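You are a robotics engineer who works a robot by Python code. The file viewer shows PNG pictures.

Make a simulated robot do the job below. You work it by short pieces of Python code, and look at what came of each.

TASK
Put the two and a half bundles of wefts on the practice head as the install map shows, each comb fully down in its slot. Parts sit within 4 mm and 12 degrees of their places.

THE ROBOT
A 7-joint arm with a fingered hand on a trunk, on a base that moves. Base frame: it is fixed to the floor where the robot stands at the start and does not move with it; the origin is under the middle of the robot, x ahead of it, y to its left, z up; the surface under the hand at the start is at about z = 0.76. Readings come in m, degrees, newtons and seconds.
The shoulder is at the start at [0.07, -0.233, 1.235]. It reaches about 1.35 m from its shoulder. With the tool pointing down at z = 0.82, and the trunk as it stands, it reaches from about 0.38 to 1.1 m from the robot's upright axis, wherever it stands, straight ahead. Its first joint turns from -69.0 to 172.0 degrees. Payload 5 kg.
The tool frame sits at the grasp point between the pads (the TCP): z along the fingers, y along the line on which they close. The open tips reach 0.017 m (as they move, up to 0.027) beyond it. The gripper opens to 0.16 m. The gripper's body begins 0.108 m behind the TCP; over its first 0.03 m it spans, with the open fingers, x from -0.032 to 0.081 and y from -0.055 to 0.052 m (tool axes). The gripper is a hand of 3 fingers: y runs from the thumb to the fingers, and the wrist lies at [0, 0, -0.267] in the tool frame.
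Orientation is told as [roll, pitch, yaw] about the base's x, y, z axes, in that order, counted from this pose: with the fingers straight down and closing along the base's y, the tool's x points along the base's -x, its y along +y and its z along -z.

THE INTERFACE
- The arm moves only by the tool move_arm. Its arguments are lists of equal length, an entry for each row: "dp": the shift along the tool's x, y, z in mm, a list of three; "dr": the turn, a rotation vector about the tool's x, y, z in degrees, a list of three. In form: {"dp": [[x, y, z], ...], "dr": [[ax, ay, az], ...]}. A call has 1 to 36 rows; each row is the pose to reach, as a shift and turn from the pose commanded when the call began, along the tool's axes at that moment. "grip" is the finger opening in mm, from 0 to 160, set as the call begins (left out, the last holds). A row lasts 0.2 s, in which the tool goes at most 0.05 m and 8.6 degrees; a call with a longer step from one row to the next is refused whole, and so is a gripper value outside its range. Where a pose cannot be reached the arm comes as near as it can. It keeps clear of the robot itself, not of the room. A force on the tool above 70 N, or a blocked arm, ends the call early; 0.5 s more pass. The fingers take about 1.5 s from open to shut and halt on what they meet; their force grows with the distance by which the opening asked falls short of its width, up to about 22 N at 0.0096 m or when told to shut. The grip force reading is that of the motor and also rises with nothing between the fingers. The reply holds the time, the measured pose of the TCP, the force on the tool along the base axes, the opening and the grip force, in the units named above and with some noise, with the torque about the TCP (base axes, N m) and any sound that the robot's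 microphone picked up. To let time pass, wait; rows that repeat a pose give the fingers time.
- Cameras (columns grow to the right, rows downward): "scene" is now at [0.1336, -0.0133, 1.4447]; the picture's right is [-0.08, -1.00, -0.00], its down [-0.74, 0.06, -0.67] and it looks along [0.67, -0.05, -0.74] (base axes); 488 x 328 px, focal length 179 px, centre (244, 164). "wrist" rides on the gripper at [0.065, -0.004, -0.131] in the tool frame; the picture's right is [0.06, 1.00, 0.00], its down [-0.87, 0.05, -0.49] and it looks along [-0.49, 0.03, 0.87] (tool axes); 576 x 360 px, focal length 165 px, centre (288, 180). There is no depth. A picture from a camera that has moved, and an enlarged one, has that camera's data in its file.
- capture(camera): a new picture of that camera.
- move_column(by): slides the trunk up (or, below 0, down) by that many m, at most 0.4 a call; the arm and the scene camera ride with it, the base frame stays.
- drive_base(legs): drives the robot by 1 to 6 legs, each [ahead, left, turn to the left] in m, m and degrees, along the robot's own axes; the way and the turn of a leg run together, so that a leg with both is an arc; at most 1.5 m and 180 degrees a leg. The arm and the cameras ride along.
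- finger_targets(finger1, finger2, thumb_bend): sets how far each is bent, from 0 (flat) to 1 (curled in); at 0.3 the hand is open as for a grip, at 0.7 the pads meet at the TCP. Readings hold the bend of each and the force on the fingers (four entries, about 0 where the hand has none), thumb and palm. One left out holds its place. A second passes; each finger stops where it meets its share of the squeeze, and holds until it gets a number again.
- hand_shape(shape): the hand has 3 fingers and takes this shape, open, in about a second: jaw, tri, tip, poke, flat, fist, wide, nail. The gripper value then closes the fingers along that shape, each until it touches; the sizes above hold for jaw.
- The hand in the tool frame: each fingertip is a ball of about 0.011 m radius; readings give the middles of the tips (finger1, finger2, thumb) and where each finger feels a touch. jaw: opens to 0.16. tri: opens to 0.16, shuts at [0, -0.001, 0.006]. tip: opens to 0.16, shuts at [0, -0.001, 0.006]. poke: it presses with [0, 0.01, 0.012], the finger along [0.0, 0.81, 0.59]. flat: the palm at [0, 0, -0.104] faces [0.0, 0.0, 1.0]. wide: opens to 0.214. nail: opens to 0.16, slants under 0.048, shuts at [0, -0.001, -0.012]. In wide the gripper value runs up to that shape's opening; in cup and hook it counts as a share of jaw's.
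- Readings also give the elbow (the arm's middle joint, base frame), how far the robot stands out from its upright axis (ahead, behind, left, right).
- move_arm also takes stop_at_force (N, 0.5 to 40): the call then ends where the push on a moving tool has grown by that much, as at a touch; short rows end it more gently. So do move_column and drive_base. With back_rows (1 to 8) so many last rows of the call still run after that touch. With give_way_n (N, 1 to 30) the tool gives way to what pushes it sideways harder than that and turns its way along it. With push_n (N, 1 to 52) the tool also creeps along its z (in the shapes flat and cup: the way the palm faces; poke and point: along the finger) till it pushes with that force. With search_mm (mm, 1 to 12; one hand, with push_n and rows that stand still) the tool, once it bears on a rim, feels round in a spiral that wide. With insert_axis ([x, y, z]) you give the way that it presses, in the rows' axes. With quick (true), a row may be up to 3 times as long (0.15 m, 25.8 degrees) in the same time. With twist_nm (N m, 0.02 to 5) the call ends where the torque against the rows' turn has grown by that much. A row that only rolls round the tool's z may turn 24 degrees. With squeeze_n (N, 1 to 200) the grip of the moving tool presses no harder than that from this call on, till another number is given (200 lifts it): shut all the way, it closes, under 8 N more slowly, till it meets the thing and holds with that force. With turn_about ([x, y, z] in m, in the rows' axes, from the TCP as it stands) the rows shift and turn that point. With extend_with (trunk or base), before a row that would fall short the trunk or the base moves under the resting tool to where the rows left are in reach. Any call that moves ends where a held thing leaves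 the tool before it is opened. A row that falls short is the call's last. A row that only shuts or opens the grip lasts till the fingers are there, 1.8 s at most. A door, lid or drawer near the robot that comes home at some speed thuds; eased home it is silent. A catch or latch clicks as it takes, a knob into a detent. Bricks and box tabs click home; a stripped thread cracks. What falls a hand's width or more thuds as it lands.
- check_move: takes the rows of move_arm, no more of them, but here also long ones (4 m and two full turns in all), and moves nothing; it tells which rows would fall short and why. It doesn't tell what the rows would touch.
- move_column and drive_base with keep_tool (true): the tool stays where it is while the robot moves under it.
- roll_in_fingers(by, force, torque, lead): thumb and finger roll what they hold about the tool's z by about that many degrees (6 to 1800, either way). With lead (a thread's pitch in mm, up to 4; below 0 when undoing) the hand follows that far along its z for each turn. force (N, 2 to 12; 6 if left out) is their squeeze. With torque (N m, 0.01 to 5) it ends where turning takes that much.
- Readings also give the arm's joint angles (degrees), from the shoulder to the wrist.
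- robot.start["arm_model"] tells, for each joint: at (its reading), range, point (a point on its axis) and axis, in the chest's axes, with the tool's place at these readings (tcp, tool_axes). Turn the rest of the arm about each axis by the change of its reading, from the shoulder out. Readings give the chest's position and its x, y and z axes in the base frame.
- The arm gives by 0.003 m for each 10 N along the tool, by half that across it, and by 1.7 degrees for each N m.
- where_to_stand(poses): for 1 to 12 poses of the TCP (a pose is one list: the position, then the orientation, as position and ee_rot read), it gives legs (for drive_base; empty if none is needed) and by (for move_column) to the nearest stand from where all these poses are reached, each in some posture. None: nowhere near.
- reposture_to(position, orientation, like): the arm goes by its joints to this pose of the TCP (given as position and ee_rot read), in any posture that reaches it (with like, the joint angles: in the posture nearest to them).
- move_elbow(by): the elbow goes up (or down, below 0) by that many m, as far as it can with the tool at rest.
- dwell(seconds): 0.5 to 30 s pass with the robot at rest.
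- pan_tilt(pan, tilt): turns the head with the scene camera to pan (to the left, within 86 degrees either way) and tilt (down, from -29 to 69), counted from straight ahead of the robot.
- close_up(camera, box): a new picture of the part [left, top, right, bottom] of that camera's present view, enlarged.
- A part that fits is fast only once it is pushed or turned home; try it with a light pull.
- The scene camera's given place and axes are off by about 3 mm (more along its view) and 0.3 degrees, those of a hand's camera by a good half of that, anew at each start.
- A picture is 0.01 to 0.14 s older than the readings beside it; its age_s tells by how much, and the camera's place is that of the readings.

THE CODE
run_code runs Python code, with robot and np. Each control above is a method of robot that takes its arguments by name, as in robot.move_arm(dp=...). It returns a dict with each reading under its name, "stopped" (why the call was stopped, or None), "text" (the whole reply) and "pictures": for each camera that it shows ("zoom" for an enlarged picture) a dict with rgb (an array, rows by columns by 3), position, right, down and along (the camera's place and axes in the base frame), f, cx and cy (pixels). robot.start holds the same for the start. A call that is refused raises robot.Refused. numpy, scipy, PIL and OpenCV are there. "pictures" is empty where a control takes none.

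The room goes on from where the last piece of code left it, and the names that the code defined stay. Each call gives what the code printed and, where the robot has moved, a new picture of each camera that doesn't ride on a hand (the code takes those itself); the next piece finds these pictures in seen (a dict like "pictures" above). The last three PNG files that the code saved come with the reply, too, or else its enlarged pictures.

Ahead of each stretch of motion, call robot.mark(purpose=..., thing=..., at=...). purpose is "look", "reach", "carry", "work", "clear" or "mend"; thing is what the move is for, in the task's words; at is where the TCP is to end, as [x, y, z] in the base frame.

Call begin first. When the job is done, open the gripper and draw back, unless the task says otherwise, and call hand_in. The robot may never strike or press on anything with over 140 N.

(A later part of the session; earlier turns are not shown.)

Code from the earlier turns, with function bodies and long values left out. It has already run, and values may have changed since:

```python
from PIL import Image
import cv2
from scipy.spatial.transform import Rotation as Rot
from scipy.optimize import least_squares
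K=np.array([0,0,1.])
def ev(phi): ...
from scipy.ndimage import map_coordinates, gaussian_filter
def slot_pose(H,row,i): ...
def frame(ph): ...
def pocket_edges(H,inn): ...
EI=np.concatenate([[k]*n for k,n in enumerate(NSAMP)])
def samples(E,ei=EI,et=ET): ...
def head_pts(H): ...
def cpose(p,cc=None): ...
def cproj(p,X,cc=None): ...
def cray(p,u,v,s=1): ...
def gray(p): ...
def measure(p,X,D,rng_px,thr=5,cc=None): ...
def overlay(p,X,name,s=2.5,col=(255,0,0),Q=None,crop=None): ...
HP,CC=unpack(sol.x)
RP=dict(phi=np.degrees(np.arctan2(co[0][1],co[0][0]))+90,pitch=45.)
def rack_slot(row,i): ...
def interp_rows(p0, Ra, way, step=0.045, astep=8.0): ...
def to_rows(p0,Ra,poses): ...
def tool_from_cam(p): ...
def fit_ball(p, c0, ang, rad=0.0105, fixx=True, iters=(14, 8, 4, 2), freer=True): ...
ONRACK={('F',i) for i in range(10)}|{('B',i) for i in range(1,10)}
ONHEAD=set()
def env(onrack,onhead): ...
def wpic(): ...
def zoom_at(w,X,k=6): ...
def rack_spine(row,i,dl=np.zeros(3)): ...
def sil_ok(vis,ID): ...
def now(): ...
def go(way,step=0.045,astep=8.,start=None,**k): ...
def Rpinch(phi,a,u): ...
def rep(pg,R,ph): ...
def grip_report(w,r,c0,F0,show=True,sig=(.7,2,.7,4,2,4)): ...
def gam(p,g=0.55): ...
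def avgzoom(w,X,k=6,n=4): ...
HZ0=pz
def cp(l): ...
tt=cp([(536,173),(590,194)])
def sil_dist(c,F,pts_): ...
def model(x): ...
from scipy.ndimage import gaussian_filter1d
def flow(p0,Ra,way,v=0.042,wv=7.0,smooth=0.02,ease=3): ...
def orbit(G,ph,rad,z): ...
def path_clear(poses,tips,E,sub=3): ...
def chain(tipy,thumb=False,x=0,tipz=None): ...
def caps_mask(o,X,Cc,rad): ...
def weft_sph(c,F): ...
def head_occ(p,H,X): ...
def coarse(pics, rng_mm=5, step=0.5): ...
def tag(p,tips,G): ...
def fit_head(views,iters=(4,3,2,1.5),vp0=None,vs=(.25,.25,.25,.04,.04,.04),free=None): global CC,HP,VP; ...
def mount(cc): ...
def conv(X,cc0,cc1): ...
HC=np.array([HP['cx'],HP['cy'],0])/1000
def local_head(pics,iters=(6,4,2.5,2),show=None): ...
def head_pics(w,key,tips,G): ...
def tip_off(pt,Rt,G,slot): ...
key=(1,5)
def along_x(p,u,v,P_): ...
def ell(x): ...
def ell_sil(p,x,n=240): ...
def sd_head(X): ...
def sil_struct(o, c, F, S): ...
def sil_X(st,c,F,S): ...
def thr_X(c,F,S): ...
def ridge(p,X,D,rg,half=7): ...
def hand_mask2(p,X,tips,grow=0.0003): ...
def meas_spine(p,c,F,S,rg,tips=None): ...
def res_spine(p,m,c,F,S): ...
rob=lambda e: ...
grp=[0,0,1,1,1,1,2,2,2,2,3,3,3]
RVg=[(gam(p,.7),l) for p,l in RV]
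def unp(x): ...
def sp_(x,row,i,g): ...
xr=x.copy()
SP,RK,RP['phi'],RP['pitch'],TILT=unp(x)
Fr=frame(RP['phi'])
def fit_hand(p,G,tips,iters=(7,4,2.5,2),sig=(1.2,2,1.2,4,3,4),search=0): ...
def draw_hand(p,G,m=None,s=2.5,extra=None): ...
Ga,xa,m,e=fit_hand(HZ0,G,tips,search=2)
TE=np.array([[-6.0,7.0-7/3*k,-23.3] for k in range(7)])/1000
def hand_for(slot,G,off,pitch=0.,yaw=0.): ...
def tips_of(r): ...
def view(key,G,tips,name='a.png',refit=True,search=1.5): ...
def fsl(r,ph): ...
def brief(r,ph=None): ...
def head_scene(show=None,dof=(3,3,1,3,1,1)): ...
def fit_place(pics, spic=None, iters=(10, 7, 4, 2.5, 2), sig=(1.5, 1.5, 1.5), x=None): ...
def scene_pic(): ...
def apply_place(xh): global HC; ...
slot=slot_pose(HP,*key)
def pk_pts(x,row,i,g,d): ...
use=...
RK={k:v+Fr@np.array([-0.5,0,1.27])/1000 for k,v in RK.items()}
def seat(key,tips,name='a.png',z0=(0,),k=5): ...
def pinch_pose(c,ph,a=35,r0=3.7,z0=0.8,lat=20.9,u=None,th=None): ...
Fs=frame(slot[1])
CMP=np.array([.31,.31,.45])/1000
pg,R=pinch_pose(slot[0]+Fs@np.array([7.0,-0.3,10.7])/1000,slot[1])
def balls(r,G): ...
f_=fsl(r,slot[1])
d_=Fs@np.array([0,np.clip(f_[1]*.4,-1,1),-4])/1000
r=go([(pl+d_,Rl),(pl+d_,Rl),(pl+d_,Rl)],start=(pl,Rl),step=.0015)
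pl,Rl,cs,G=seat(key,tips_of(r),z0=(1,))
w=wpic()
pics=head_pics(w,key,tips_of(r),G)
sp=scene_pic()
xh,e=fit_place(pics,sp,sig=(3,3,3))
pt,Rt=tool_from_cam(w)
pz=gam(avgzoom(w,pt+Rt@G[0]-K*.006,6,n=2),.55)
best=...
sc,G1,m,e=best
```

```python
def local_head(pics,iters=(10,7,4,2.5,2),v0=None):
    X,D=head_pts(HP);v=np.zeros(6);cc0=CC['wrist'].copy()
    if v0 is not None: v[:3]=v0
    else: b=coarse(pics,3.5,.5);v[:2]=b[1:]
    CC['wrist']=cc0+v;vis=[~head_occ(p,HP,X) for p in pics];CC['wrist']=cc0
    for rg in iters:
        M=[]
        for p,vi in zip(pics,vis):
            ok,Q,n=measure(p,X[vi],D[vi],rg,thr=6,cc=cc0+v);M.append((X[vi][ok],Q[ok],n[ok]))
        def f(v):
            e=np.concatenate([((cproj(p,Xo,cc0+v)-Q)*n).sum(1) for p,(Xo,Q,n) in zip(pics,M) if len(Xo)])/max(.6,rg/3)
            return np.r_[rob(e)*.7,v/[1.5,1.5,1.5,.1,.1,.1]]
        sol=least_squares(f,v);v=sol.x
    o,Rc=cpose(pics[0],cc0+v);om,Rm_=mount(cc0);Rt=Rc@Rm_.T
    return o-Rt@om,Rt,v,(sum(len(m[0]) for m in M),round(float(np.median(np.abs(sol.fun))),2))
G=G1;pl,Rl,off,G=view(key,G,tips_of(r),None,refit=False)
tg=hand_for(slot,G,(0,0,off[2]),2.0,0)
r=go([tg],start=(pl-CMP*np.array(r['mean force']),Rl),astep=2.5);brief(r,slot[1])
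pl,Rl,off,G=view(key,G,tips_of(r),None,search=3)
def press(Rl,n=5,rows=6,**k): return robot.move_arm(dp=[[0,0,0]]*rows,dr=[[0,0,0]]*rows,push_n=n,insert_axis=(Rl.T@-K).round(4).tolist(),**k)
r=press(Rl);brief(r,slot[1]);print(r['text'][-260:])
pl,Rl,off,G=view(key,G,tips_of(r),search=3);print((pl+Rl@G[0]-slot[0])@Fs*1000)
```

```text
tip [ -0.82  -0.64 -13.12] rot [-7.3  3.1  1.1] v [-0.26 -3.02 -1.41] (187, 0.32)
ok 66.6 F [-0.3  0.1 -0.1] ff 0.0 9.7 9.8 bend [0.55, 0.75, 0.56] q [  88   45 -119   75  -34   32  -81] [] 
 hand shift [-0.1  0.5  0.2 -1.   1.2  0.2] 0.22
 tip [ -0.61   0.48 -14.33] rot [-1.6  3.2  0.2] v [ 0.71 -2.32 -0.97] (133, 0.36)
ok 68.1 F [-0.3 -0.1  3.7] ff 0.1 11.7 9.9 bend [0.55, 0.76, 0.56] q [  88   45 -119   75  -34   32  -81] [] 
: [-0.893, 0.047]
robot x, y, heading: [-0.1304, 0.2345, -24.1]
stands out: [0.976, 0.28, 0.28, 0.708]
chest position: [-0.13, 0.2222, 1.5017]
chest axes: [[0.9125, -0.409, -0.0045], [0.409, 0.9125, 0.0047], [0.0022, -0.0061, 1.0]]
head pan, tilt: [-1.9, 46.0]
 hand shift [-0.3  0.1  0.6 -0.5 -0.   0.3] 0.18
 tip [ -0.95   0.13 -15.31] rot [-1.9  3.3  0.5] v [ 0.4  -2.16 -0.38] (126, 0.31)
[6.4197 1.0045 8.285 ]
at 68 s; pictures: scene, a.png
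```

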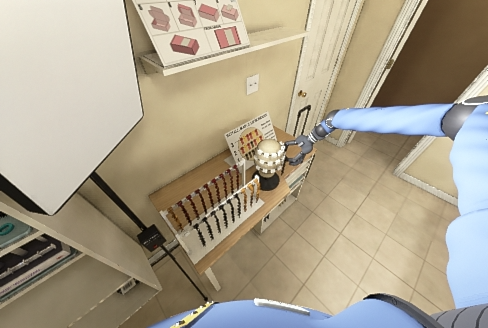

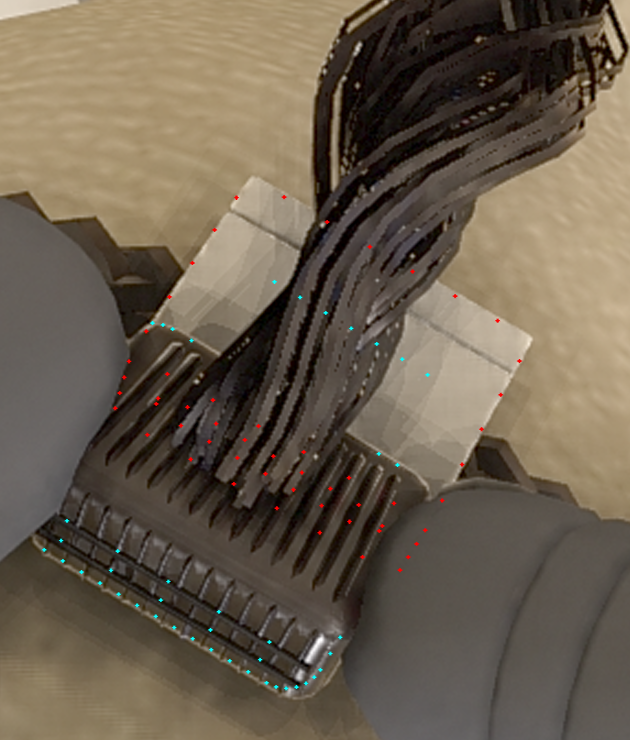

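```python
robot.mark(purpose='clear',thing='black weft in row 1, slot 6',at=(pl+Fs[:,0]*.03+K*.015).round(4).tolist())
r=robot.finger_targets(finger2=0.705,thumb_bend=0.562);brief(r,slot[1]);print(r['fingertips'])
pl,Rl,cs,G1=seat(key,tips_of(r),'a.png')
ONHEAD.add(key)
THG=np.array([0,-37.7,4.8])/1000;UP=np.array([-15,38.3,-3.1])
def pick_target(rk,dl=np.zeros(3),thy=-40.5,a=35,r0=3.7,z0=1.3,lat=22.6):
    c,_=rack_spine(*rk,dl);return pinch_pose(c,RP['phi'],a,r0,z0,lat,th=np.array([0,thy,4.8])/1000)
def back_path(pl,Rl,ph,rk,tips,pre=0.024):
    Fs=frame(ph);pg,R=pick_target(rk);pp=pg-R[:,2]*pre
    way=[(pl+Fs@np.array([.004,.0012,.003]),Rl),(pl+Fs@np.array([.04,.002,.022]),Rl)]
    return way,(pp,R)
way,(pp,R)=back_path(pl,Rl,slot[1],('F',8),tips_of(r))
def orb(ph,rad,z,a=35): return pinch_pose(HC+ev(ph)*rad+K*z,ph,a,0,0)
way+=[orb(222,.15,1.0),(pick_target(('F',1))[0]+Fr@np.array([.045,0,.045]),R),(pp+Fr@np.array([.025,.03,.025]),R),(pp,R)]
poses=flow(pl,Rl,way,v=.045);E=env(ONRACK,ONHEAD);print(len(poses),path_clear(poses[1:],tips_of(r),E),robot.check_move(**to_rows(pl,Rl,poses))['text'][:300])
```

```text
ok 69.4 F [-0.   0.9  1.6] ff 0.0 0.1 2.2 bend [0.55, 0.7, 0.57] q [  88   45 -119   75  -34   32  -81] [] 
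[[0.0141, 0.0403, 0.0054], [-0.0153, 0.0092, 0.007], [0.0005, -0.0383, 0.0055]]
 spine centre [ 6.65 -0.99  8.  ] rot [1.1 3.  1.5] v [ 0.4  -1.81 -0.42] (127, 0.4) 0.25
23 ((6.1, 'thumb', 'spineF8'), 21) every row is in reach
fingertips at the last pose, as now bent (base frame): [[0.317, 0.242, 0.967], [0.353, 0.234, 0.99], [0.367, 0.186, 0.996]]
at 70 s; pictures: scene, a.png
```

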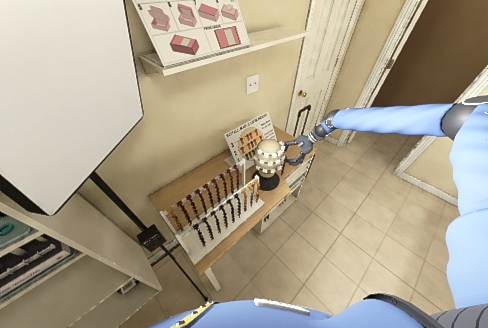

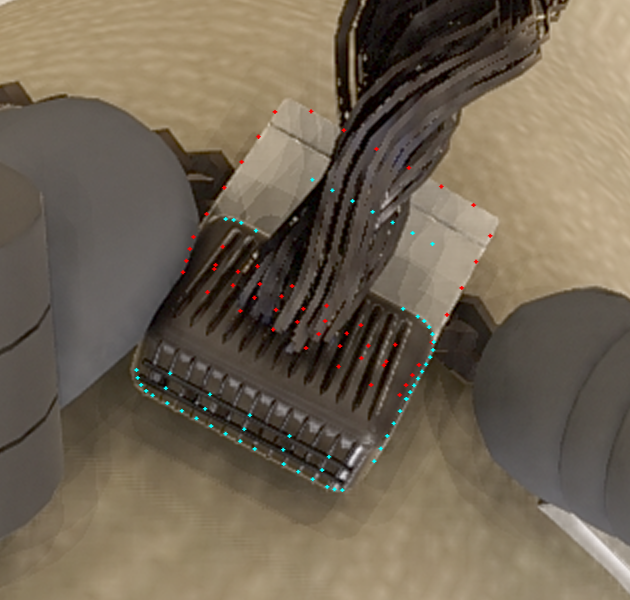

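```python
def run_path(pl,Rl,poses,**k):
    r=robot.move_arm(**to_rows(pl,Rl,poses),**k)
    if r['stopped'] and 'left the tool' in r['stopped']:
        import re;row=int(re.search(r'row (\d+)',r['stopped']).group(1));print('   (ended early in row',row,')')
        p1,R1=now();d=np.array([np.linalg.norm(p-p1) for p,_ in poses[:row+1]]);j=int(d.argmin())
        rest=interp_rows(p1,R1,poses[min(j+1,len(poses)-1):],.05,8.5)[:36]
        r=robot.move_arm(**to_rows(p1,R1,rest))
    return r
p1=pl+Fs@np.array([.0015,.003,.0015])
way[0]=(pl+Fs@np.array([.008,.004,.005]),Rl)
poses=[(p1,Rl)]+flow(p1,Rl,way,v=.045)
rk=('F',8)
robot.mark(purpose='reach',thing='black weft',at=pick_target(rk)[0].round(4).tolist())
r=run_path(pl,Rl,poses);brief(r,RP['phi']);print(r['fingertips'])
def fit_rack(pics,combs,tips,iters=(10,7,4,2.5,2),show=None):
    x=np.zeros(3+len(combs))
    def pose(x,j): return rack_spine(*combs[j],x[:3]+[0,x[3+j],0])
    # coarse shift
    data=[]
    for p in pics:
        o,_=cpose(p);Xs=[];Ns=[]
        for j in range(len(combs)):
            c,F=pose(x,j);st=sil_struct(o,c,F,SP);X=sil_X(st,c,F,SP);k=~hand_mask2(p,X,tips,.001);Xs.append(X[k]);Ns.append(st[1][k]@F.T)
        X=np.vstack(Xs);uv=cproj(p,X);n=cproj(p,X+np.vstack(Ns)*1e-4)-uv;n/=np.linalg.norm(n,axis=1)[:,None];k=(uv.min(1)>0)&(uv[:,0]<576)&(uv[:,1]<360)
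        I=gaussian_filter(np.asarray(p['rgb'],float),(1.5,1.5,0));gy,gx=np.gradient(I,axis=(0,1));data.append((p,X[k],n[k],gx,gy))
    best=(-1,0,0)
    for a in np.arange(-4,4.01,.33):
        for b in np.arange(-4,4.01,.33):
            s=0
            for p,X,n,gx,gy in data:
                uv=cproj(p,X+Fr@np.array([-.5*b,a,.85*b])/1000).round().astype(int);u=uv[:,0].clip(0,575);v=uv[:,1].clip(0,359)
                s+=np.sqrt(np.linalg.norm(gx[v,u]*n[:,:1]+gy[v,u]*n[:,1:],axis=1)).sum()
            if s>best[0]:best=(s,a,b)
    x[:3]=[-.5*best[2],best[1],.85*best[2]]
    for rg in iters[1:]:
        M=[(p,j,meas_spine(p,*pose(x,j),SP,rg,tips)) for p in pics for j in range(len(combs))]
        sol=least_squares(lambda x:np.r_[rob(np.concatenate([res_spine(p,m,*pose(x,j),SP) for p,j,m in M])/max(.7,rg/4)),x[:3]/1.5,x[3:]/.35],x,max_nfev=8);x=sol.x
    if show:
        p=pics[0];im=overlay(p,np.vstack([sil_X(m[0],*pose(x,j),SP) for pp,j,m in M if pp is p]),None,1.5);Image.fromarray(im).save(show)
    return x,len(sol.fun),round(float(np.median(np.abs(sol.fun))),2)
def look_rack(rk,r,show=None):
    w=wpic();tips=tips_of(r);combs=[rk]+[(rk[0],rk[1]-k) for k in (1,2,3) if (rk[0],rk[1]-k) in ONRACK]
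    cs_=[rack_spine(*k)[0] for k in combs]
    pics=[gam(zoom_at(w,(cs_[0]+cs_[min(1,len(cs_)-1)])/2,4.3),.7)]
    if len(combs)>2: pics.append(gam(zoom_at(w,(cs_[2]+cs_[-1])/2,3.3),.7))
    x,n,e=fit_rack(pics,combs,tips,show=show)
    xb,_=fit_ball(pics[0],np.array([0,r['fingertips'][2][1],0.0045]),(-100,20),.0114,iters=(10,6,4,2),freer=False)
    print(' rack',x.round(2),n,e,'thumb',xb[:2].round(1))
    return x,xb[0],tool_from_cam(w)
ONRACK.discard(('F',9))
x,thy,(pt,Rt)=look_rack(rk,r,'a.png');pg,R=pick_target(rk,x[:3]+[0,x[3],0],thy);print((pg-pt)@Fr*1000)
```

```text
ok 75.7 F [0.3 0.  0.8] ff 0.0 0.0 0.1 bend [0.55, 0.7, 0.56] q [  92  -12 -124  132  -78  -54   88] [] 
[[0.0141, 0.0403, 0.0054], [-0.0154, 0.0115, 0.0058], [-0.0003, -0.0396, 0.0053]]
 rack [-0.46  1.56  0.21  0.62 -0.17 -0.28 -0.08] 356 0.54 thumb [-40.6   2.5]
[-19.0168   4.377  -18.7402]
at 76 s; pictures: scene, a.png
```

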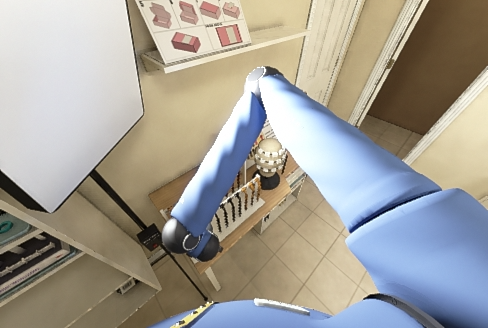

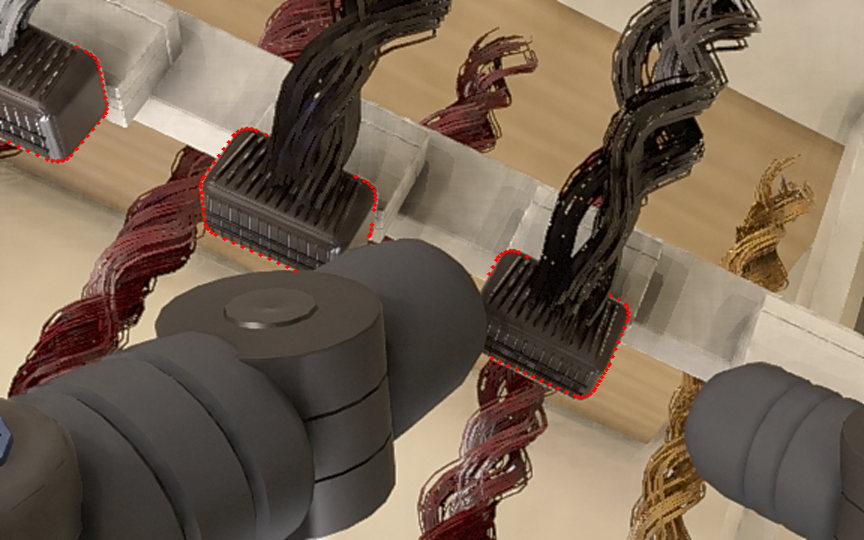

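```python
def pick_target(rk,dl=np.zeros(3),thy=-40.5,a=35,r0=3.4,z0=0.8,lat=22.6):
    c,_=rack_spine(*rk,dl);return pinch_pose(c,RP['phi'],a,r0,z0,lat,th=np.array([0,thy,4.8])/1000)
def enter(rk,x,thy,pt,Rt,a=35):
    pg,R=pick_target(rk,x[:3]+[0,x[3:].mean(),0],thy,a);ap=Fr@np.array([np.sin(np.radians(a)),0,np.cos(np.radians(a))])
    r=robot.move_arm(**to_rows(pt,Rt,[(pg+ap*s,R) for s in (.018,.012,.007,.003,0,0)]));brief(r,RP['phi']);return r,pg,R
r,pg,R=enter(rk,x,thy,pt,Rt);print(r['fingertips'],r.get('touch'))
x2,thy2,(pt,Rt)=look_rack(rk,r,'a.png');pg2,R=pick_target(rk,x2[:3]*[1,0,1]+[0,x2[1]+x2[5:].mean(),0],thy);print('to go',(pg2-pt)@Fr*1000)
```

```text
ok 77.3 F [2.7 1.  5.1] ff 0.0 7.7 4.9 bend [0.55, 0.71, 0.57] q [  90  -10 -124  129  -74  -55   81] [] 
[[0.0141, 0.0403, 0.0054], [-0.0152, 0.0078, 0.006], [0.0001, -0.0389, 0.0047]] [None, [-0.0199, 0.0143, 0.0113], [0.0027, -0.048, -0.0013]]
 rack [-0.22 -0.12  1.51 -0.56  0.28  0.16  0.11] 283 0.59 thumb [-39.2   1.3]
to go [ 0.1078 -1.1057  0.3482]
at 78 s; pictures: scene, a.png
```

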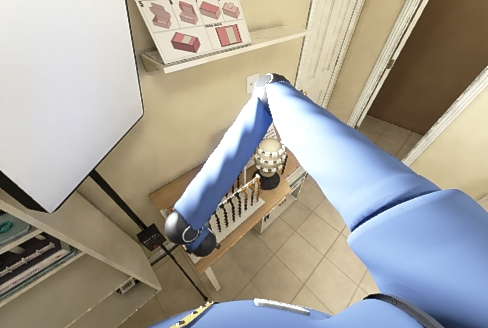

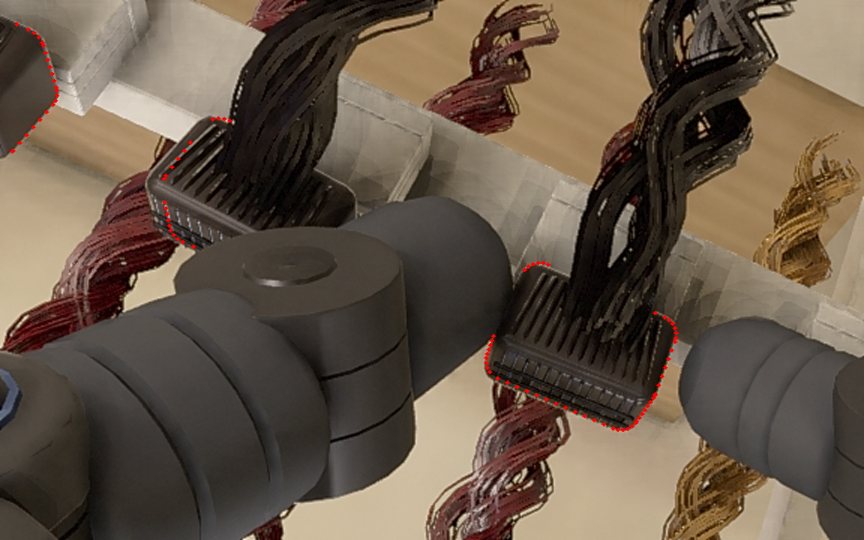

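```python
r=robot.finger_targets(finger2=0.85,thumb_bend=0.577);brief(r,RP['phi']);print(r['fingertips'],r.get('touch'))
def held(G,r,name=None,multi=True,search=3):
    w=wpic();pt,Rt=tool_from_cam(w);pz=gam(avgzoom(w,pt+Rt@G[0]-K*.008,6,n=2),.55);best=None;tips=tips_of(r)
    for ro,ya in ([(0,0),(-4,3),(4,-3),(-4,0),(4,0)] if multi else [(0,0)]):
        G_=(G[0],G[1]@Rot.from_rotvec([ro,0,ya],degrees=True).as_matrix());G1,x,m,e=fit_hand(pz,G_,tips,sig=(.8,2,1.5,4,2,3),search=search)
        sc=np.exp(-res_spine(pz,m,pt+Rt@G1[0],Rt@G1[1],SP)**2).sum()
        if best is None or sc>best[0]:best=(sc,G1,m,e)
    sc,G1,m,e=best;print(' held',round(sc,1),round(e,2),(G1[0]*1000).round(1),'rot',Rot.from_matrix(Fr.T@Rt@G1[1]).as_rotvec(degrees=True).round(1),'balls',balls(r,G1))
    if name: Image.fromarray(draw_hand(pz,G1,m,1.8)[60:600,280:780]).save(name)
    return G1,pt,Rt
pt,Rt=now();c0,F0=rack_spine(*rk,x2[:3]);G,pt,Rt=held((Rt.T@(c0-pt),Rt.T@F0),r,'a.png')
```

```text
ok 81.0 F [ 1.  -1.1  1.1] ff 0.0 2.6 2.7 bend [0.55, 0.75, 0.57] q [  90  -10 -124  129  -73  -54   80] [] 
[[0.0141, 0.0403, 0.0054], [-0.0148, 0.0, 0.0002], [0.0007, -0.0373, 0.0038]] [None, [-0.0118, -0.0072, 0.0011], [-0.0021, -0.031, 0.0031]]
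 held 34.4 0.25 [-10.7 -21.4   2.9] rot [-6.9  3.3  2.2] balls [array([ 5.2, 18.9,  0.2]), array([  3.2, -21.4,  -3.8])]
at 81 s; pictures: scene, a.png
```

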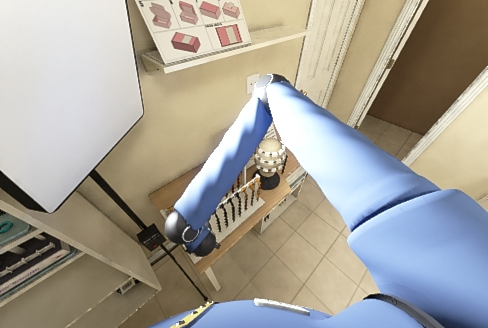

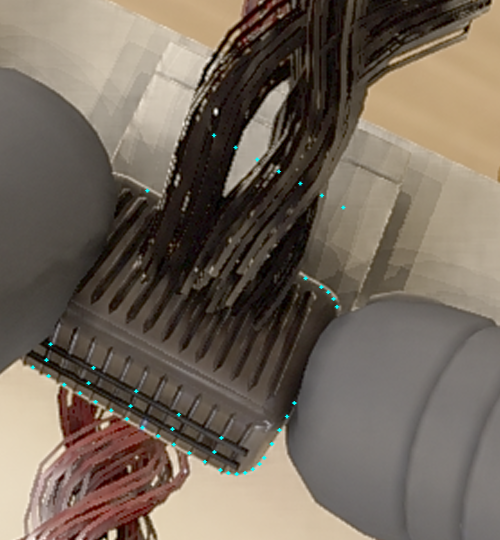

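```python
r=robot.dwell(seconds=0.5);brief(r,RP['phi'])
if r['finger forces'][1]<7:
    r=robot.finger_targets(finger2=0.85,thumb_bend=0.585);brief(r,RP['phi']);print(r['fingertips'])
G,pt,Rt=held(G,r,'a.png',search=2)
```

```text
ok 81.5 F [-0.2 -0.3  0.8] ff 0.0 2.8 2.9 bend [0.55, 0.75, 0.57] q [  90  -10 -124  129  -74  -54   81] [] 
ok 82.7 F [-0.9 -0.6  0.3] ff 0.1 4.8 3.1 bend [0.55, 0.76, 0.57] q [  90  -10 -124  129  -73  -54   80] [] 
[[0.0141, 0.0403, 0.0054], [-0.0148, -0.0012, -0.002], [0.0002, -0.0375, 0.0052]]
 held 36.2 0.24 [-10.9 -22.7   1.7] rot [-6.3  2.6  1.6] balls [array([ 3.5, 18.4, -2.4]), array([  4. , -21.6,  -2.9])]
at 83 s; pictures: scene, a.png
```

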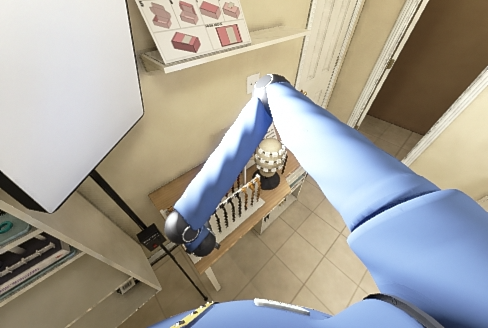

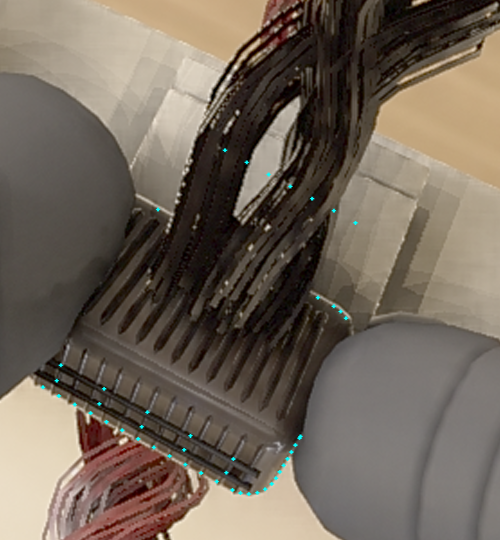

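```python
key=(1,4);slot=slot_pose(HP,*key);Fs=frame(slot[1])
robot.mark(purpose='carry',thing='black weft to row 1, slot 5',at=hand_for(slot,G,(0,0,-16))[0].round(4).tolist())
def lift(pt,Rt,r,G):
    f_=fsl(r,RP['phi']);up=Rt@G[1][:,2]*.5+K*.5;d0=Fr@np.array([0,np.clip(f_[1]*.45,-2,3),0])/1000
    r=run_path(pt,Rt,[(pt+d0+up*.003,Rt),(pt+d0+up*.009,Rt),(pt+d0+up*.017,Rt),(pt+d0+up*.024+Fr[:,0]*.001,Rt),(pt+d0+up*.028+Fr[:,0]*.008,Rt)]);brief(r,RP['phi']);return r
r=lift(pt,Rt,r,G);print(r['fingertips'],r.get('touch'));ONRACK.discard(rk)
G,pt,Rt=held(G,r,'a.png')
```

```text
ok 84.2 F [0.8 0.7 0.4] ff 0.0 10.2 10.3 bend [0.55, 0.76, 0.58] q [  94  -12 -124  132  -74  -52   86] [] 
[[0.0141, 0.0403, 0.0054], [-0.0147, -0.0022, -0.0024], [0.0001, -0.0364, 0.0057]] [None, [-0.012, -0.0091, -0.0011], [-0.0032, -0.03, 0.0031]]
 held 17.4 0.28 [-10.6 -22.3   0.5] rot [-8.   3.6 -0.2] balls [array([ 2. , 18. , -3.4]), array([  3.8, -20.1,  -3.5])]
at 85 s; pictures: scene, a.png
```

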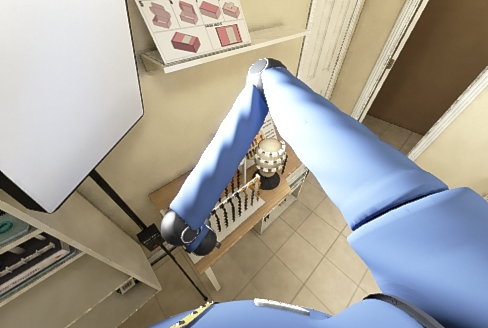

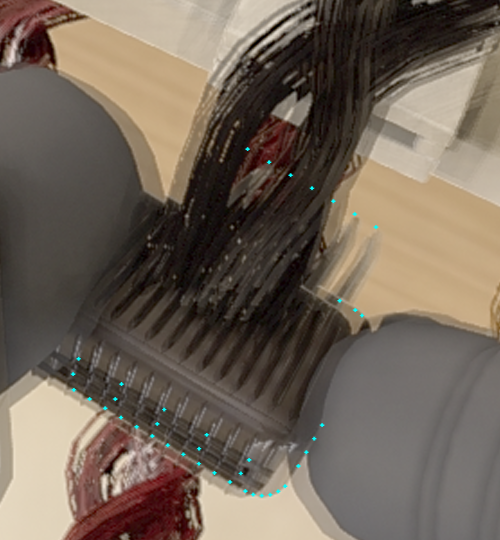

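```python
for i in range(2):
    r=robot.dwell(seconds=0.5);brief(r,RP['phi']);print(r['fingertips'][1:])
G,pt,Rt=held(G,r,'a.png')
```

```text
ok 86.2 F [ 0.1 -0.1 -0.2] ff 0.1 5.0 5.0 bend [0.55, 0.77, 0.57] q [  94  -12 -124  132  -74  -52   86] [] 
[[-0.0156, -0.0025, -0.0022], [0.0006, -0.0383, 0.005]]
ok 86.7 F [ 0.3 -0.  -0.2] ff 0.1 9.3 9.5 bend [0.55, 0.76, 0.57] q [  94  -12 -124  132  -74  -52   86] [] 
[[-0.0156, -0.0025, -0.0022], [-0.0007, -0.0368, 0.0048]]
 held 28.4 0.26 [-10.3 -22.6  -0.3] rot [-7.8  3.9 -0.9] balls [array([ 1. , 17.6, -2.9]), array([  2.6, -20.4,  -3.8])]
at 87 s; pictures: scene, a.png
```

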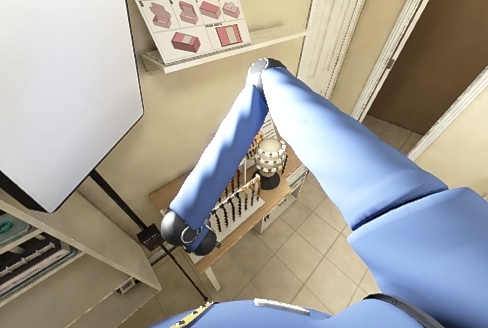

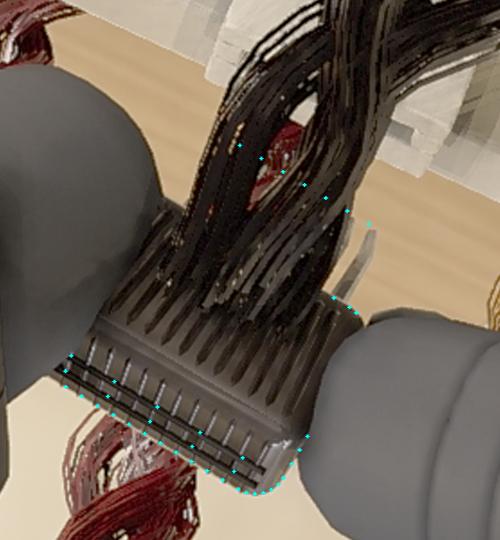

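```python
r=robot.finger_targets(thumb_bend=0.60);brief(r,RP['phi']);print(r['fingertips'][1:])
r=robot.dwell(seconds=0.5);brief(r,RP['phi']);print(r['fingertips'][1:])
ft=np.array(r['fingertips']);dy=((ft[1,1]+ft[2,1])/2-(-.0025-.0368)/2);dz=((ft[1,2]+ft[2,2])/2-(-.0022+.0048)/2)
G_=(G[0]+[0,dy,dz],Rot.from_rotvec([dy*1000*1.5,0,0],degrees=True).as_matrix()@G[1])
G,pt,Rt=held(G_,r,'a.png')
```

```text
ok 87.7 F [-0.1  0.  -0.3] ff 0.0 14.9 14.8 bend [0.55, 0.74, 0.61] q [  94  -12 -124  132  -74  -52   86] [] 
[[-0.0154, 0.0031, -0.0009], [0.0005, -0.0306, 0.0057]]
ok 88.2 F [ 0.1 -0.2  0.3] ff 0.0 14.8 14.7 bend [0.55, 0.74, 0.61] q [  94  -12 -124  132  -74  -52   86] [] 
[[-0.0154, 0.0031, -0.0009], [-0.0006, -0.0308, 0.0052]]
 held 30.8 0.19 [-10.1 -16.8   1.5] rot [-5.7  2.7  0.5] balls [array([ 2.1, 17. , -2.4]), array([  2.2, -20.5,  -2.6])]
at 89 s; pictures: scene, a.png
```

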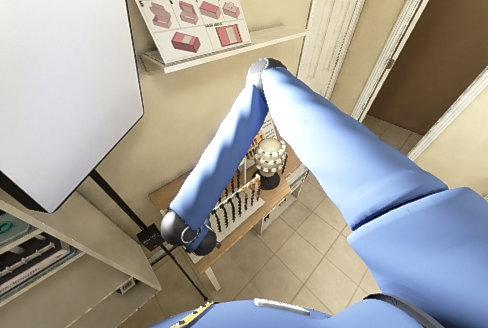

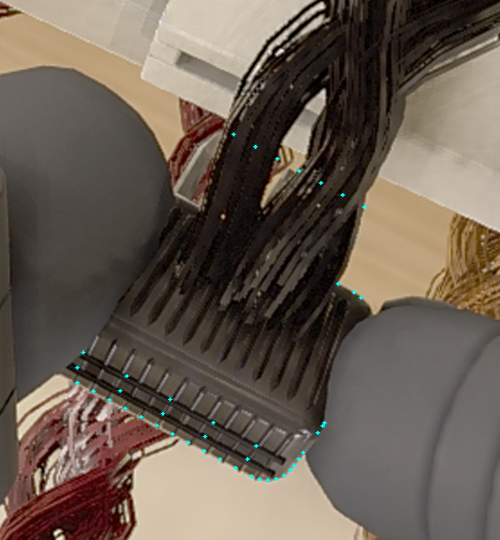

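```python
w=wpic();pz3=gam(zoom_at(w,pt+Rt@G[0],4),.6)
for c_,ang,rad in [(r['fingertips'][2],(-130,-20),.0113),(r['fingertips'][1],(150,290),.0102)]:
    xb,X=fit_ball(pz3,np.array([round(c_[0]/.015)*.015,c_[1],c_[2]])+[0,0,-.002],ang,rad,iters=(10,6,4,2),freer=False);b=np.r_[round(c_[0]/.015)*15,xb[:2]];print(b.round(1),((b/1000-G[0])@G[1]*1000).round(1))
def orbit(G,ph,rad,z,pitch=3): return hand_for((HC+ev(ph)*rad+K*z,ph),G,(0,0,0),pitch)
def carry_way(pt,Rt,G,rk,key,pre=(7,0,4)):
    slot=slot_pose(HP,*key);ph=slot[1];z=slot[0][2];way=[]
    if rk[0]=='F':
        way.append((pt+Fr@np.array([.04,.018,.006]),Rt))
        if rk[1]>2: way.append(hand_for(rack_slot('F',1.5 if ph>170 else 2.5),G,(55,0,max(20,(z-RK['F'][2])*700)),3))
    if ph>205: way.append(orbit(G,192,.165,z+.016))
    if ph>235: way.append(orbit(G,222,.145,z+.012))
    way+=[orbit(G,ph-np.clip((ph-185)*.25,-6,6),HP['R%d'%key[0]]/1000+.04,z+.008),hand_for(slot,G,pre,3)]
    return way
poses=flow(pt,Rt,carry_way(pt,Rt,G,rk,key));E=env(ONRACK,ONHEAD);cl=path_clear(poses,tips_of(r),E);ck=robot.check_move(**to_rows(pt,Rt,poses))['text'];print(len(poses),cl,ck[:60])
assert cl[0][0]>2 and ck.startswith('every')
r=run_path(pt,Rt,poses);brief(r,slot[1])
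pl,Rl,off,G=view(key,G,tips_of(r));print(balls(r,G))
```

```text
[  0.  -31.7   4.2] [ 2.8 17.9 -1.6]
[-15.    3.6  -0.6] [  2.5 -20.7  -3.1]
22 ((7.2, 'f2', 'head'), 21) every row is in reach
fingertips at the last pose, as now be
ok 94.1 F [ 0.3 -0.7 -0.5] ff 0.0 14.5 14.3 bend [0.55, 0.74, 0.61] q [  94   55 -124   98  -23    6  -49] [] 
 hand shift [-0.2 -0.4 -0.5 -0.4 -0.2  2.3] 0.16
 tip [6.77 3.07 4.47] rot [-0.3  2.9  2.1] v [-0.12  0.1   0.96] (231, 0.37)
[array([ 4.3, 16.3, -2.2]), array([  1.1, -19.9,  -3.2])]
at 95 s; pictures: scene, a.png
```

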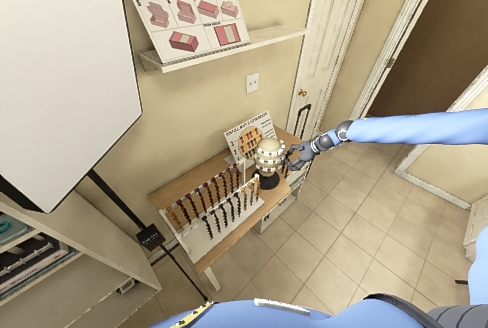

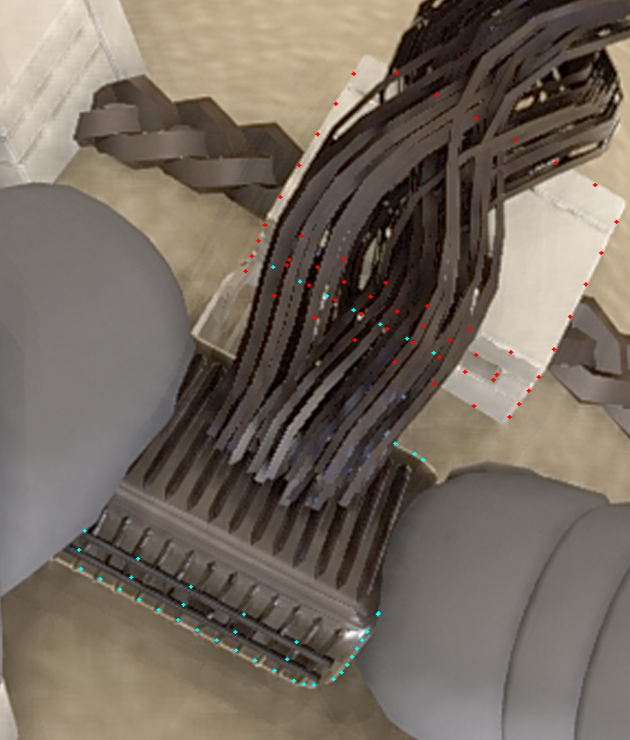

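```python
def rib_phase(p,c,F,tips):
    g=np.log(gray(p).mean(2)+8);out=[];ys=np.linspace(-8,8,161)
    for es in ((2.4,3.0,3.6),(-3.3,-3.8,-4.3)):
        z=0;k=np.ones(len(ys),bool)
        for e_ in es:
            X=np.c_[np.full(len(ys),e_),ys,np.full(len(ys),SP['h']/2+.1)]/1000@F.T+c;uv=cproj(p,X);k=~hand_mask2(p,X,tips,.0008)
            I=map_coordinates(g,[uv[:,1],uv[:,0]],order=1,mode='nearest');I=(I-gaussian_filter1d(I,10))*k*np.hanning(len(ys))**.5
            z=z+(I*np.exp(-2j*np.pi*ys/1.6)).sum()/len(ys)
        out.append((np.mean(es),z))
    d=np.angle(out[0][1]/out[1][1]);d0=-np.angle(out[1][1])/2/np.pi*1.6
    if min(abs(out[0][1]),abs(out[1][1]))<.008: return None
    X=np.array([[out[0][0],d0-d/2/np.pi*1.6,SP['h']/2+.1],[out[1][0],d0,SP['h']/2+.1]])/1000@F.T+c
    return [cray(p,*q) for q in cproj(p,X)]
def rib_res(rb,c,F):
    y=[]
    for o,d in rb:
        a=(o-c)@F;b=d@F;y.append((a+b*((SP['h']/2+.1)/1000-a[2])/b[2])[1]*1000)
    return (y[0]-y[1])/.07
def fit_hand(p,G,tips,iters=(7,4,2.5,2,2),sig=(1.2,2,1.2,4,3,4),search=0,tooth=()):
    pt,Rt=tool_from_cam(p);c0=pt+Rt@G[0];F0=Rt@G[1];x=np.zeros(6)
    def pose(x): return c0+F0@x[:3]/1000,F0@Rot.from_rotvec(x[3:],degrees=True).as_matrix()
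    if search:
        o,_=cpose(p);st=sil_struct(o,c0,F0,SP);X=sil_X(st,c0,F0,SP);k=~hand_mask2(p,X,tips,-.001);X=X[k];uv=cproj(p,X);n=cproj(p,X+st[1][k]@F0.T*1e-4)-uv;n/=np.linalg.norm(n,axis=1)[:,None]
        I=gaussian_filter(np.asarray(p['rgb'],float),(1.2,1.2,0));gy,gx=np.gradient(I,axis=(0,1));best=(-1,0,0)
        for a in np.arange(-search,search+.01,.25):
            for b in np.arange(-search*.7,search*.7+.01,.25):
                uv=cproj(p,X+F0@np.array([-.5*b,a,.85*b])/1000).round().astype(int);u=uv[:,0].clip(0,575);v=uv[:,1].clip(0,359)
                s=np.sqrt(np.linalg.norm(gx[v,u]*n[:,:1]+gy[v,u]*n[:,1:],axis=1)).sum()
                if s>best[0]:best=(s,a,b)
        x[:3]=[-.5*best[2],best[1],.85*best[2]]
    for it,rg in enumerate(iters):
        m=meas_spine(p,*pose(x),SP,rg,tips);rb=rib_phase(p,*pose(x),tips) if it>=2 else None
        def f(x):
            c,F=pose(x);e=[rob(res_spine(p,m,c,F,SP)/max(.6,rg/4)),x/np.array(sig)]
            if rb: e.append(rob(np.array([rib_res(rb,c,F)]))*1.5)
            for k,uv in tooth: e.append((cproj(p,F@TE[k]+c)[0]-uv)/1.0)
            return np.concatenate(e)
        sol=least_squares(f,x,max_nfev=12);x=sol.x
    c,F=pose(x);return (Rt.T@(c-pt),Rt.T@F),x,m,np.median(np.abs(res_spine(p,m,c,F,SP)))
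LAST={}
def view(key,G,tips,name='a.png',refit=True,search=1.5,tooth=None):
    slot=slot_pose(HP,*key)
    if tooth is None:
        w=wpic();pt,Rt=tool_from_cam(w);pz=gam(avgzoom(w,pt+Rt@G[0]-K*.012,n=2),.55);tt=()
        pl,Rl,v,n=local_head(head_pics(w,key,tips,G));LAST.update(pz=pz,a=(pl,Rl,v,n,pt,Rt))
    else:
        pz=LAST['pz'];pl,Rl,v,n,pt,Rt=LAST['a'];tt=[(k,np.array([(u+330+.5)/2.2-.5,(v_+20+.5)/2.2-.5])) for k,u,v_ in tooth]
    m=None;x=np.zeros(6);e=0
    if refit: G,x,m,e=fit_hand(pz,G,tips,sig=(.5,1,.5,2.5,1.5,2.5),search=search,tooth=tt)
    off,rot=tip_off(pl,Rl,G,slot);print(' tip',off.round(2),'rot',rot.round(1),'| slip',x.round(1),round(e,2),'| v',v[:3].round(1),n)
    if name:
        x,_=samples(pocket_edges(HP,HP['in%d'%key[0]]));X=x[:EI.tolist().index(11)]@frame(slot[1]).T+slot[0]
        im=draw_hand(pz,G,m,2.2,(X-pl)@Rl@Rt.T+pt);Image.fromarray(im[20:760,330:960]).save(name)
    return pl,Rl,off,G
pl,Rl,off,G=view(key,G,tips_of(r),None,search=0)
pl,Rl,off,G=view(key,G,tips_of(r),search=0);print(balls(r,G))
```

```text
tip [6.43 2.83 4.31] rot [-0.6  2.8  2.5] | slip [-0.4 -0.1 -0.2 -0.3 -0.   0.4] 0.22 | v [-0.1  0.1  1. ] (229, 0.36)
 tip [5.99 2.96 4.17] rot [-0.4  2.9  2.2] | slip [-0.4  0.  -0.2  0.2  0.1 -0.3] 0.21 | v [-0.1  0.1  1. ] (231, 0.37)
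[array([ 5.1, 16.3, -1.9]), array([  1.8, -19.9,  -2.9])]
at 95 s; pictures: a.png
```

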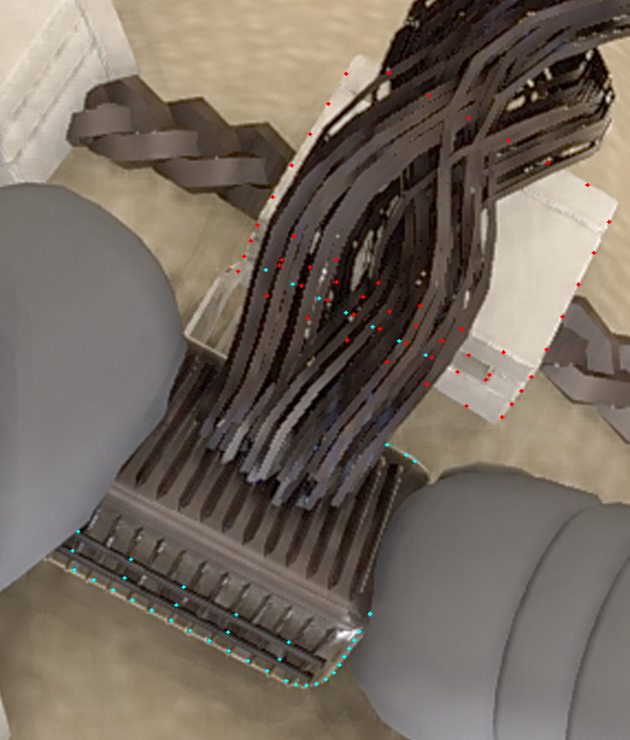

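```python
pz=LAST['pz'];im=cv2.resize(np.asarray(pz['rgb']).astype(np.uint8)[115:325,165:355],None,fx=5,fy=5,interpolation=cv2.INTER_CUBIC);Image.fromarray(im).save('a.png')
```

```text
at 95 s; pictures: a.png
```

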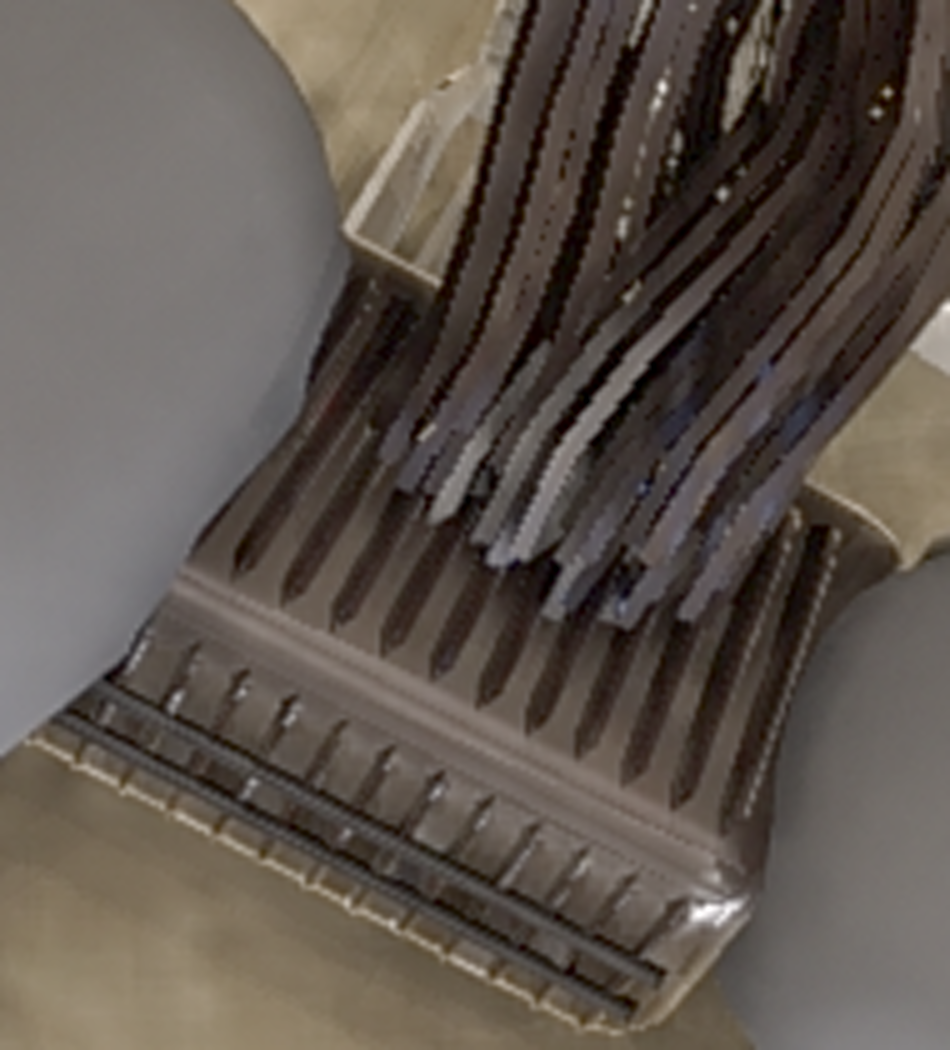

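```python
RPITCH=[1.6,1.6,1.6]
def rib_lines():
    h=SP['h']/2+.1;t=SP['t']/2+.1
    return [[(t,z) for z in(2.6,3.2,3.8)],[(e_,h) for e_ in(2.4,3.0,3.6)],[(e_,h) for e_ in(-3.3,-3.8,-4.3)]]
def rib_phase(p,c,F,tips):
    g=np.log(gray(p).mean(2)+8);ys=np.linspace(-10.2,10.2,205);out=[]
    for li,L in enumerate(rib_lines()):
        I=0
        for e_,z_ in L:
            X=np.c_[np.full(len(ys),e_),ys,np.full(len(ys),z_)]/1000@F.T+c;uv=cproj(p,X);I=I+map_coordinates(g,[uv[:,1],uv[:,0]],order=1,mode='nearest')/3
        k=~hand_mask2(p,X,tips,.001) if tips is not None else np.ones(len(ys),bool)
        if k.sum()<110: out.append(None);continue
        y0,y1=ys[k].min(),ys[k].max();I=I-gaussian_filter1d(I,9);I=np.clip(I,-2*I[k].std(),2*I[k].std());ym=(y0+y1)/2;hw=(y1-y0)/2
        W=np.clip(1-((ys-ym)/hw)**4,0,1)*k;fs=np.linspace(.95,1.05,101)/RPITCH[li];Z=(I*W*np.exp(-2j*np.pi*fs[:,None]*(ys-ym))).sum(1)/W.sum();j=np.abs(Z).argmax()
        q=np.abs(Z[j])*2**.5/np.sqrt((I*I*W).sum()/W.sum())
        if q<.45 or j in(0,100): out.append(None);continue
        yc=ym-np.angle(-Z[j])/2/np.pi/fs[j];kc=np.round(yc/RPITCH[li])
        X=np.array([[L[1][0],yc+s*4/fs[j],L[1][1]] for s in(-1,1)])/1000@F.T+c
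        out.append(([cray(p,*u) for u in cproj(p,X)],kc,1/fs[j],yc-kc*RPITCH[li],q))
    return out
def rib_res(rb,c,F):
    res=[];off=[]
    for li,(o_,L) in enumerate(zip(rb,rib_lines())):
        if o_ is None: off.append(None);continue
        ax=0 if li==0 else 2;val=L[1][0 if li==0 else 1]/1000;y=[]
        for o,d in o_[0]: a=(o-c)@F;b=d@F;y.append((a+b*(val-a[ax])/b[ax])[1]*1000)
        res.append((y[1]-y[0]-8*RPITCH[li])/.04);off.append((y[0]+y[1])/2-o_[1]*RPITCH[li])
    if off[1] is not None and off[2] is not None: res.append(((off[1]-off[2]+.8)%1.6-.8)/.08)
    return np.array(res)
tab=[]
for j,l in use:
    for row,i in l:
        rb=rib_phase(RVg[j][0],*sp_(xr,row,i,grp[j]),None);tab.append([o_[2] if o_ else np.nan for o_ in rb]);print(j,row,i,[None if o_ is None else (round(o_[2],3),round(o_[3],2)) for o_ in rb])
RPITCH=list(np.nanmedian(np.array(tab),0));print(RPITCH)
def fit_hand(p,G,tips,iters=(7,4,2.5,2,2),sig=(1.2,2,1.2,4,3,4),search=0,tooth=()):
    pt,Rt=tool_from_cam(p);c0=pt+Rt@G[0];F0=Rt@G[1];x=np.zeros(6)
    def pose(x): return c0+F0@x[:3]/1000,F0@Rot.from_rotvec(x[3:],degrees=True).as_matrix()
    if search:
        o,_=cpose(p);st=sil_struct(o,c0,F0,SP);X=sil_X(st,c0,F0,SP);k=~hand_mask2(p,X,tips,-.001);X=X[k];uv=cproj(p,X);n=cproj(p,X+st[1][k]@F0.T*1e-4)-uv;n/=np.linalg.norm(n,axis=1)[:,None]
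        I=gaussian_filter(np.asarray(p['rgb'],float),(1.2,1.2,0));gy,gx=np.gradient(I,axis=(0,1));best=(-1,0,0)
        for a in np.arange(-search,search+.01,.25):
            for b in np.arange(-search*.7,search*.7+.01,.25):
                uv=cproj(p,X+F0@np.array([-.5*b,a,.85*b])/1000).round().astype(int);u=uv[:,0].clip(0,575);v=uv[:,1].clip(0,359)
                s=np.sqrt(np.linalg.norm(gx[v,u]*n[:,:1]+gy[v,u]*n[:,1:],axis=1)).sum()
                if s>best[0]:best=(s,a,b)
        x[:3]=[-.5*best[2],best[1],.85*best[2]]
    for it,rg in enumerate(iters):
        m=meas_spine(p,*pose(x),SP,rg,tips);rb=rib_phase(p,*pose(x),tips) if it>=2 else None
        def f(x):
            c,F=pose(x);e=[rob(res_spine(p,m,c,F,SP)/max(.6,rg/4))*.7,x/np.array(sig)]
            if rb: e.append(rob(rib_res(rb,c,F)/1.5)*2)
            for k,uv in tooth: e.append((cproj(p,F@TE[k]+c)[0]-uv)/1.0)
            return np.concatenate(e)
        sol=least_squares(f,x,max_nfev=12);x=sol.x
    c,F=pose(x);LAST['rb']=[None if o_ is None else (round(o_[2],3),round(o_[3],2)) for o_ in rb];return (Rt.T@(c-pt),Rt.T@F),x,m,np.median(np.abs(res_spine(p,m,c,F,SP)))
Gt=Ga
for i in range(3): Gt,x_,m,e=fit_hand(HZ0,Gt,(-30.7,40.3,7.5));print(x_.round(2),LAST['rb'])
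pt,Rt=tool_from_cam(HZ0);c_,F_=pt+Rt@Gt[0],Rt@Gt[1]
for uv in tt: o,d=cray(HZ0,*uv);a=(o-c_)@F_;b=d@F_;print('tooth',(a+b*(-.006-a[0])/b[0])*1000)
for i in range(3): pl,Rl,off,G=view(key,G,tips_of(r),search=0,tooth=[]);print(LAST['rb'])
print(balls(r,G))
```

```text
0 F 0 [None, (np.float64(1.597), np.float64(0.23)), (np.float64(1.592), np.float64(0.27))]
0 F 1 [None, (np.float64(1.598), np.float64(0.07)), (np.float64(1.595), np.float64(0.09))]
1 B 1 [None, (np.float64(1.602), np.float64(0.06)), (np.float64(1.603), np.float64(0.08))]
1 B 2 [None, None, (np.float64(1.661), np.float64(-0.34))]
6 F 0 [None, (np.float64(1.598), np.float64(-0.73)), (np.float64(1.611), np.float64(-0.41))]
6 F 1 [None, (np.float64(1.594), np.float64(0.61)), (np.float64(1.592), np.float64(0.74))]
6 F 2 [None, (np.float64(1.595), np.float64(0.4)), (np.float64(1.606), np.float64(0.56))]
7 F 4 [(np.float64(1.628), np.float64(0.79)), (np.float64(1.595), np.float64(-0.16)), (np.float64(1.603), np.float64(-0.13))]
7 F 5 [None, (np.float64(1.598), np.float64(-0.38)), (np.float64(1.602), np.float64(-0.41))]
10 F 8 [None, (np.float64(1.603), np.float64(0.12)), (np.float64(1.611), np.float64(0.62))]
10 F 9 [(np.float64(1.634), np.float64(-0.79)), (np.float64(1.594), np.float64(-0.37)), (np.float64(1.558), np.float64(-0.36))]
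11 F 6 [None, (np.float64(1.611), np.float64(0.19)), (np.float64(1.602), np.float64(0.26))]
11 F 7 [None, (np.float64(1.615), np.float64(0.71)), (np.float64(1.618), np.float64(-0.35))]
[np.float64(1.6309955660944953), np.float64(1.5984015984015987), np.float64(1.6032064128256516)]
[-0.03 -0.01 -0.03  1.03  0.01 -2.05] [None, (np.float64(1.598), np.float64(0.06)), (np.float64(1.54), np.float64(0.13))]
[ 0.01  0.    0.    0.05  0.02 -0.07] [None, (np.float64(1.598), np.float64(0.07)), (np.float64(1.542), np.float64(0.13))]
[-0.   -0.    0.    0.01 -0.05  0.01] [None, (np.float64(1.598), np.float64(0.07)), (np.float64(1.542), np.float64(0.13))]
tooth [ -6.       6.8953 -23.117 ]
tooth [ -6.       4.4661 -23.171 ]
 tip [4.74 2.76 3.65] rot [-0.6  3.1  2.4] | slip [-1.2 -0.1 -0.6 -0.2  0.1  0.2] 0.19 | v [-0.1  0.1  1. ] (231, 0.37)
[None, (np.float64(1.592), np.float64(-0.41)), (np.float64(1.595), np.float64(0.28))]
 tip [4.1  2.9  3.46] rot [-0.3  3.3  2.1] | slip [-0.5  0.  -0.2  0.3  0.2 -0.2] 0.15 | v [-0.1  0.1  1. ] (231, 0.37)
[(np.float64(1.559), np.float64(-0.41)), (np.float64(1.597), np.float64(-0.36)), (np.float64(1.602), np.float64(0.32))]
 tip [3.92 2.99 3.42] rot [-0.1  3.4  1.9] | slip [-0.1  0.  -0.1  0.2  0.1 -0.2] 0.15 | v [-0.1  0.1  1. ] (231, 0.37)
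[(np.float64(1.561), np.float64(-0.38)), (np.float64(1.597), np.float64(-0.34)), (np.float64(1.603), np.float64(0.32))]
[array([ 6.9, 16.4, -1. ]), array([  3.7, -19.8,  -1.8])]
at 95 s; pictures: a.png
```

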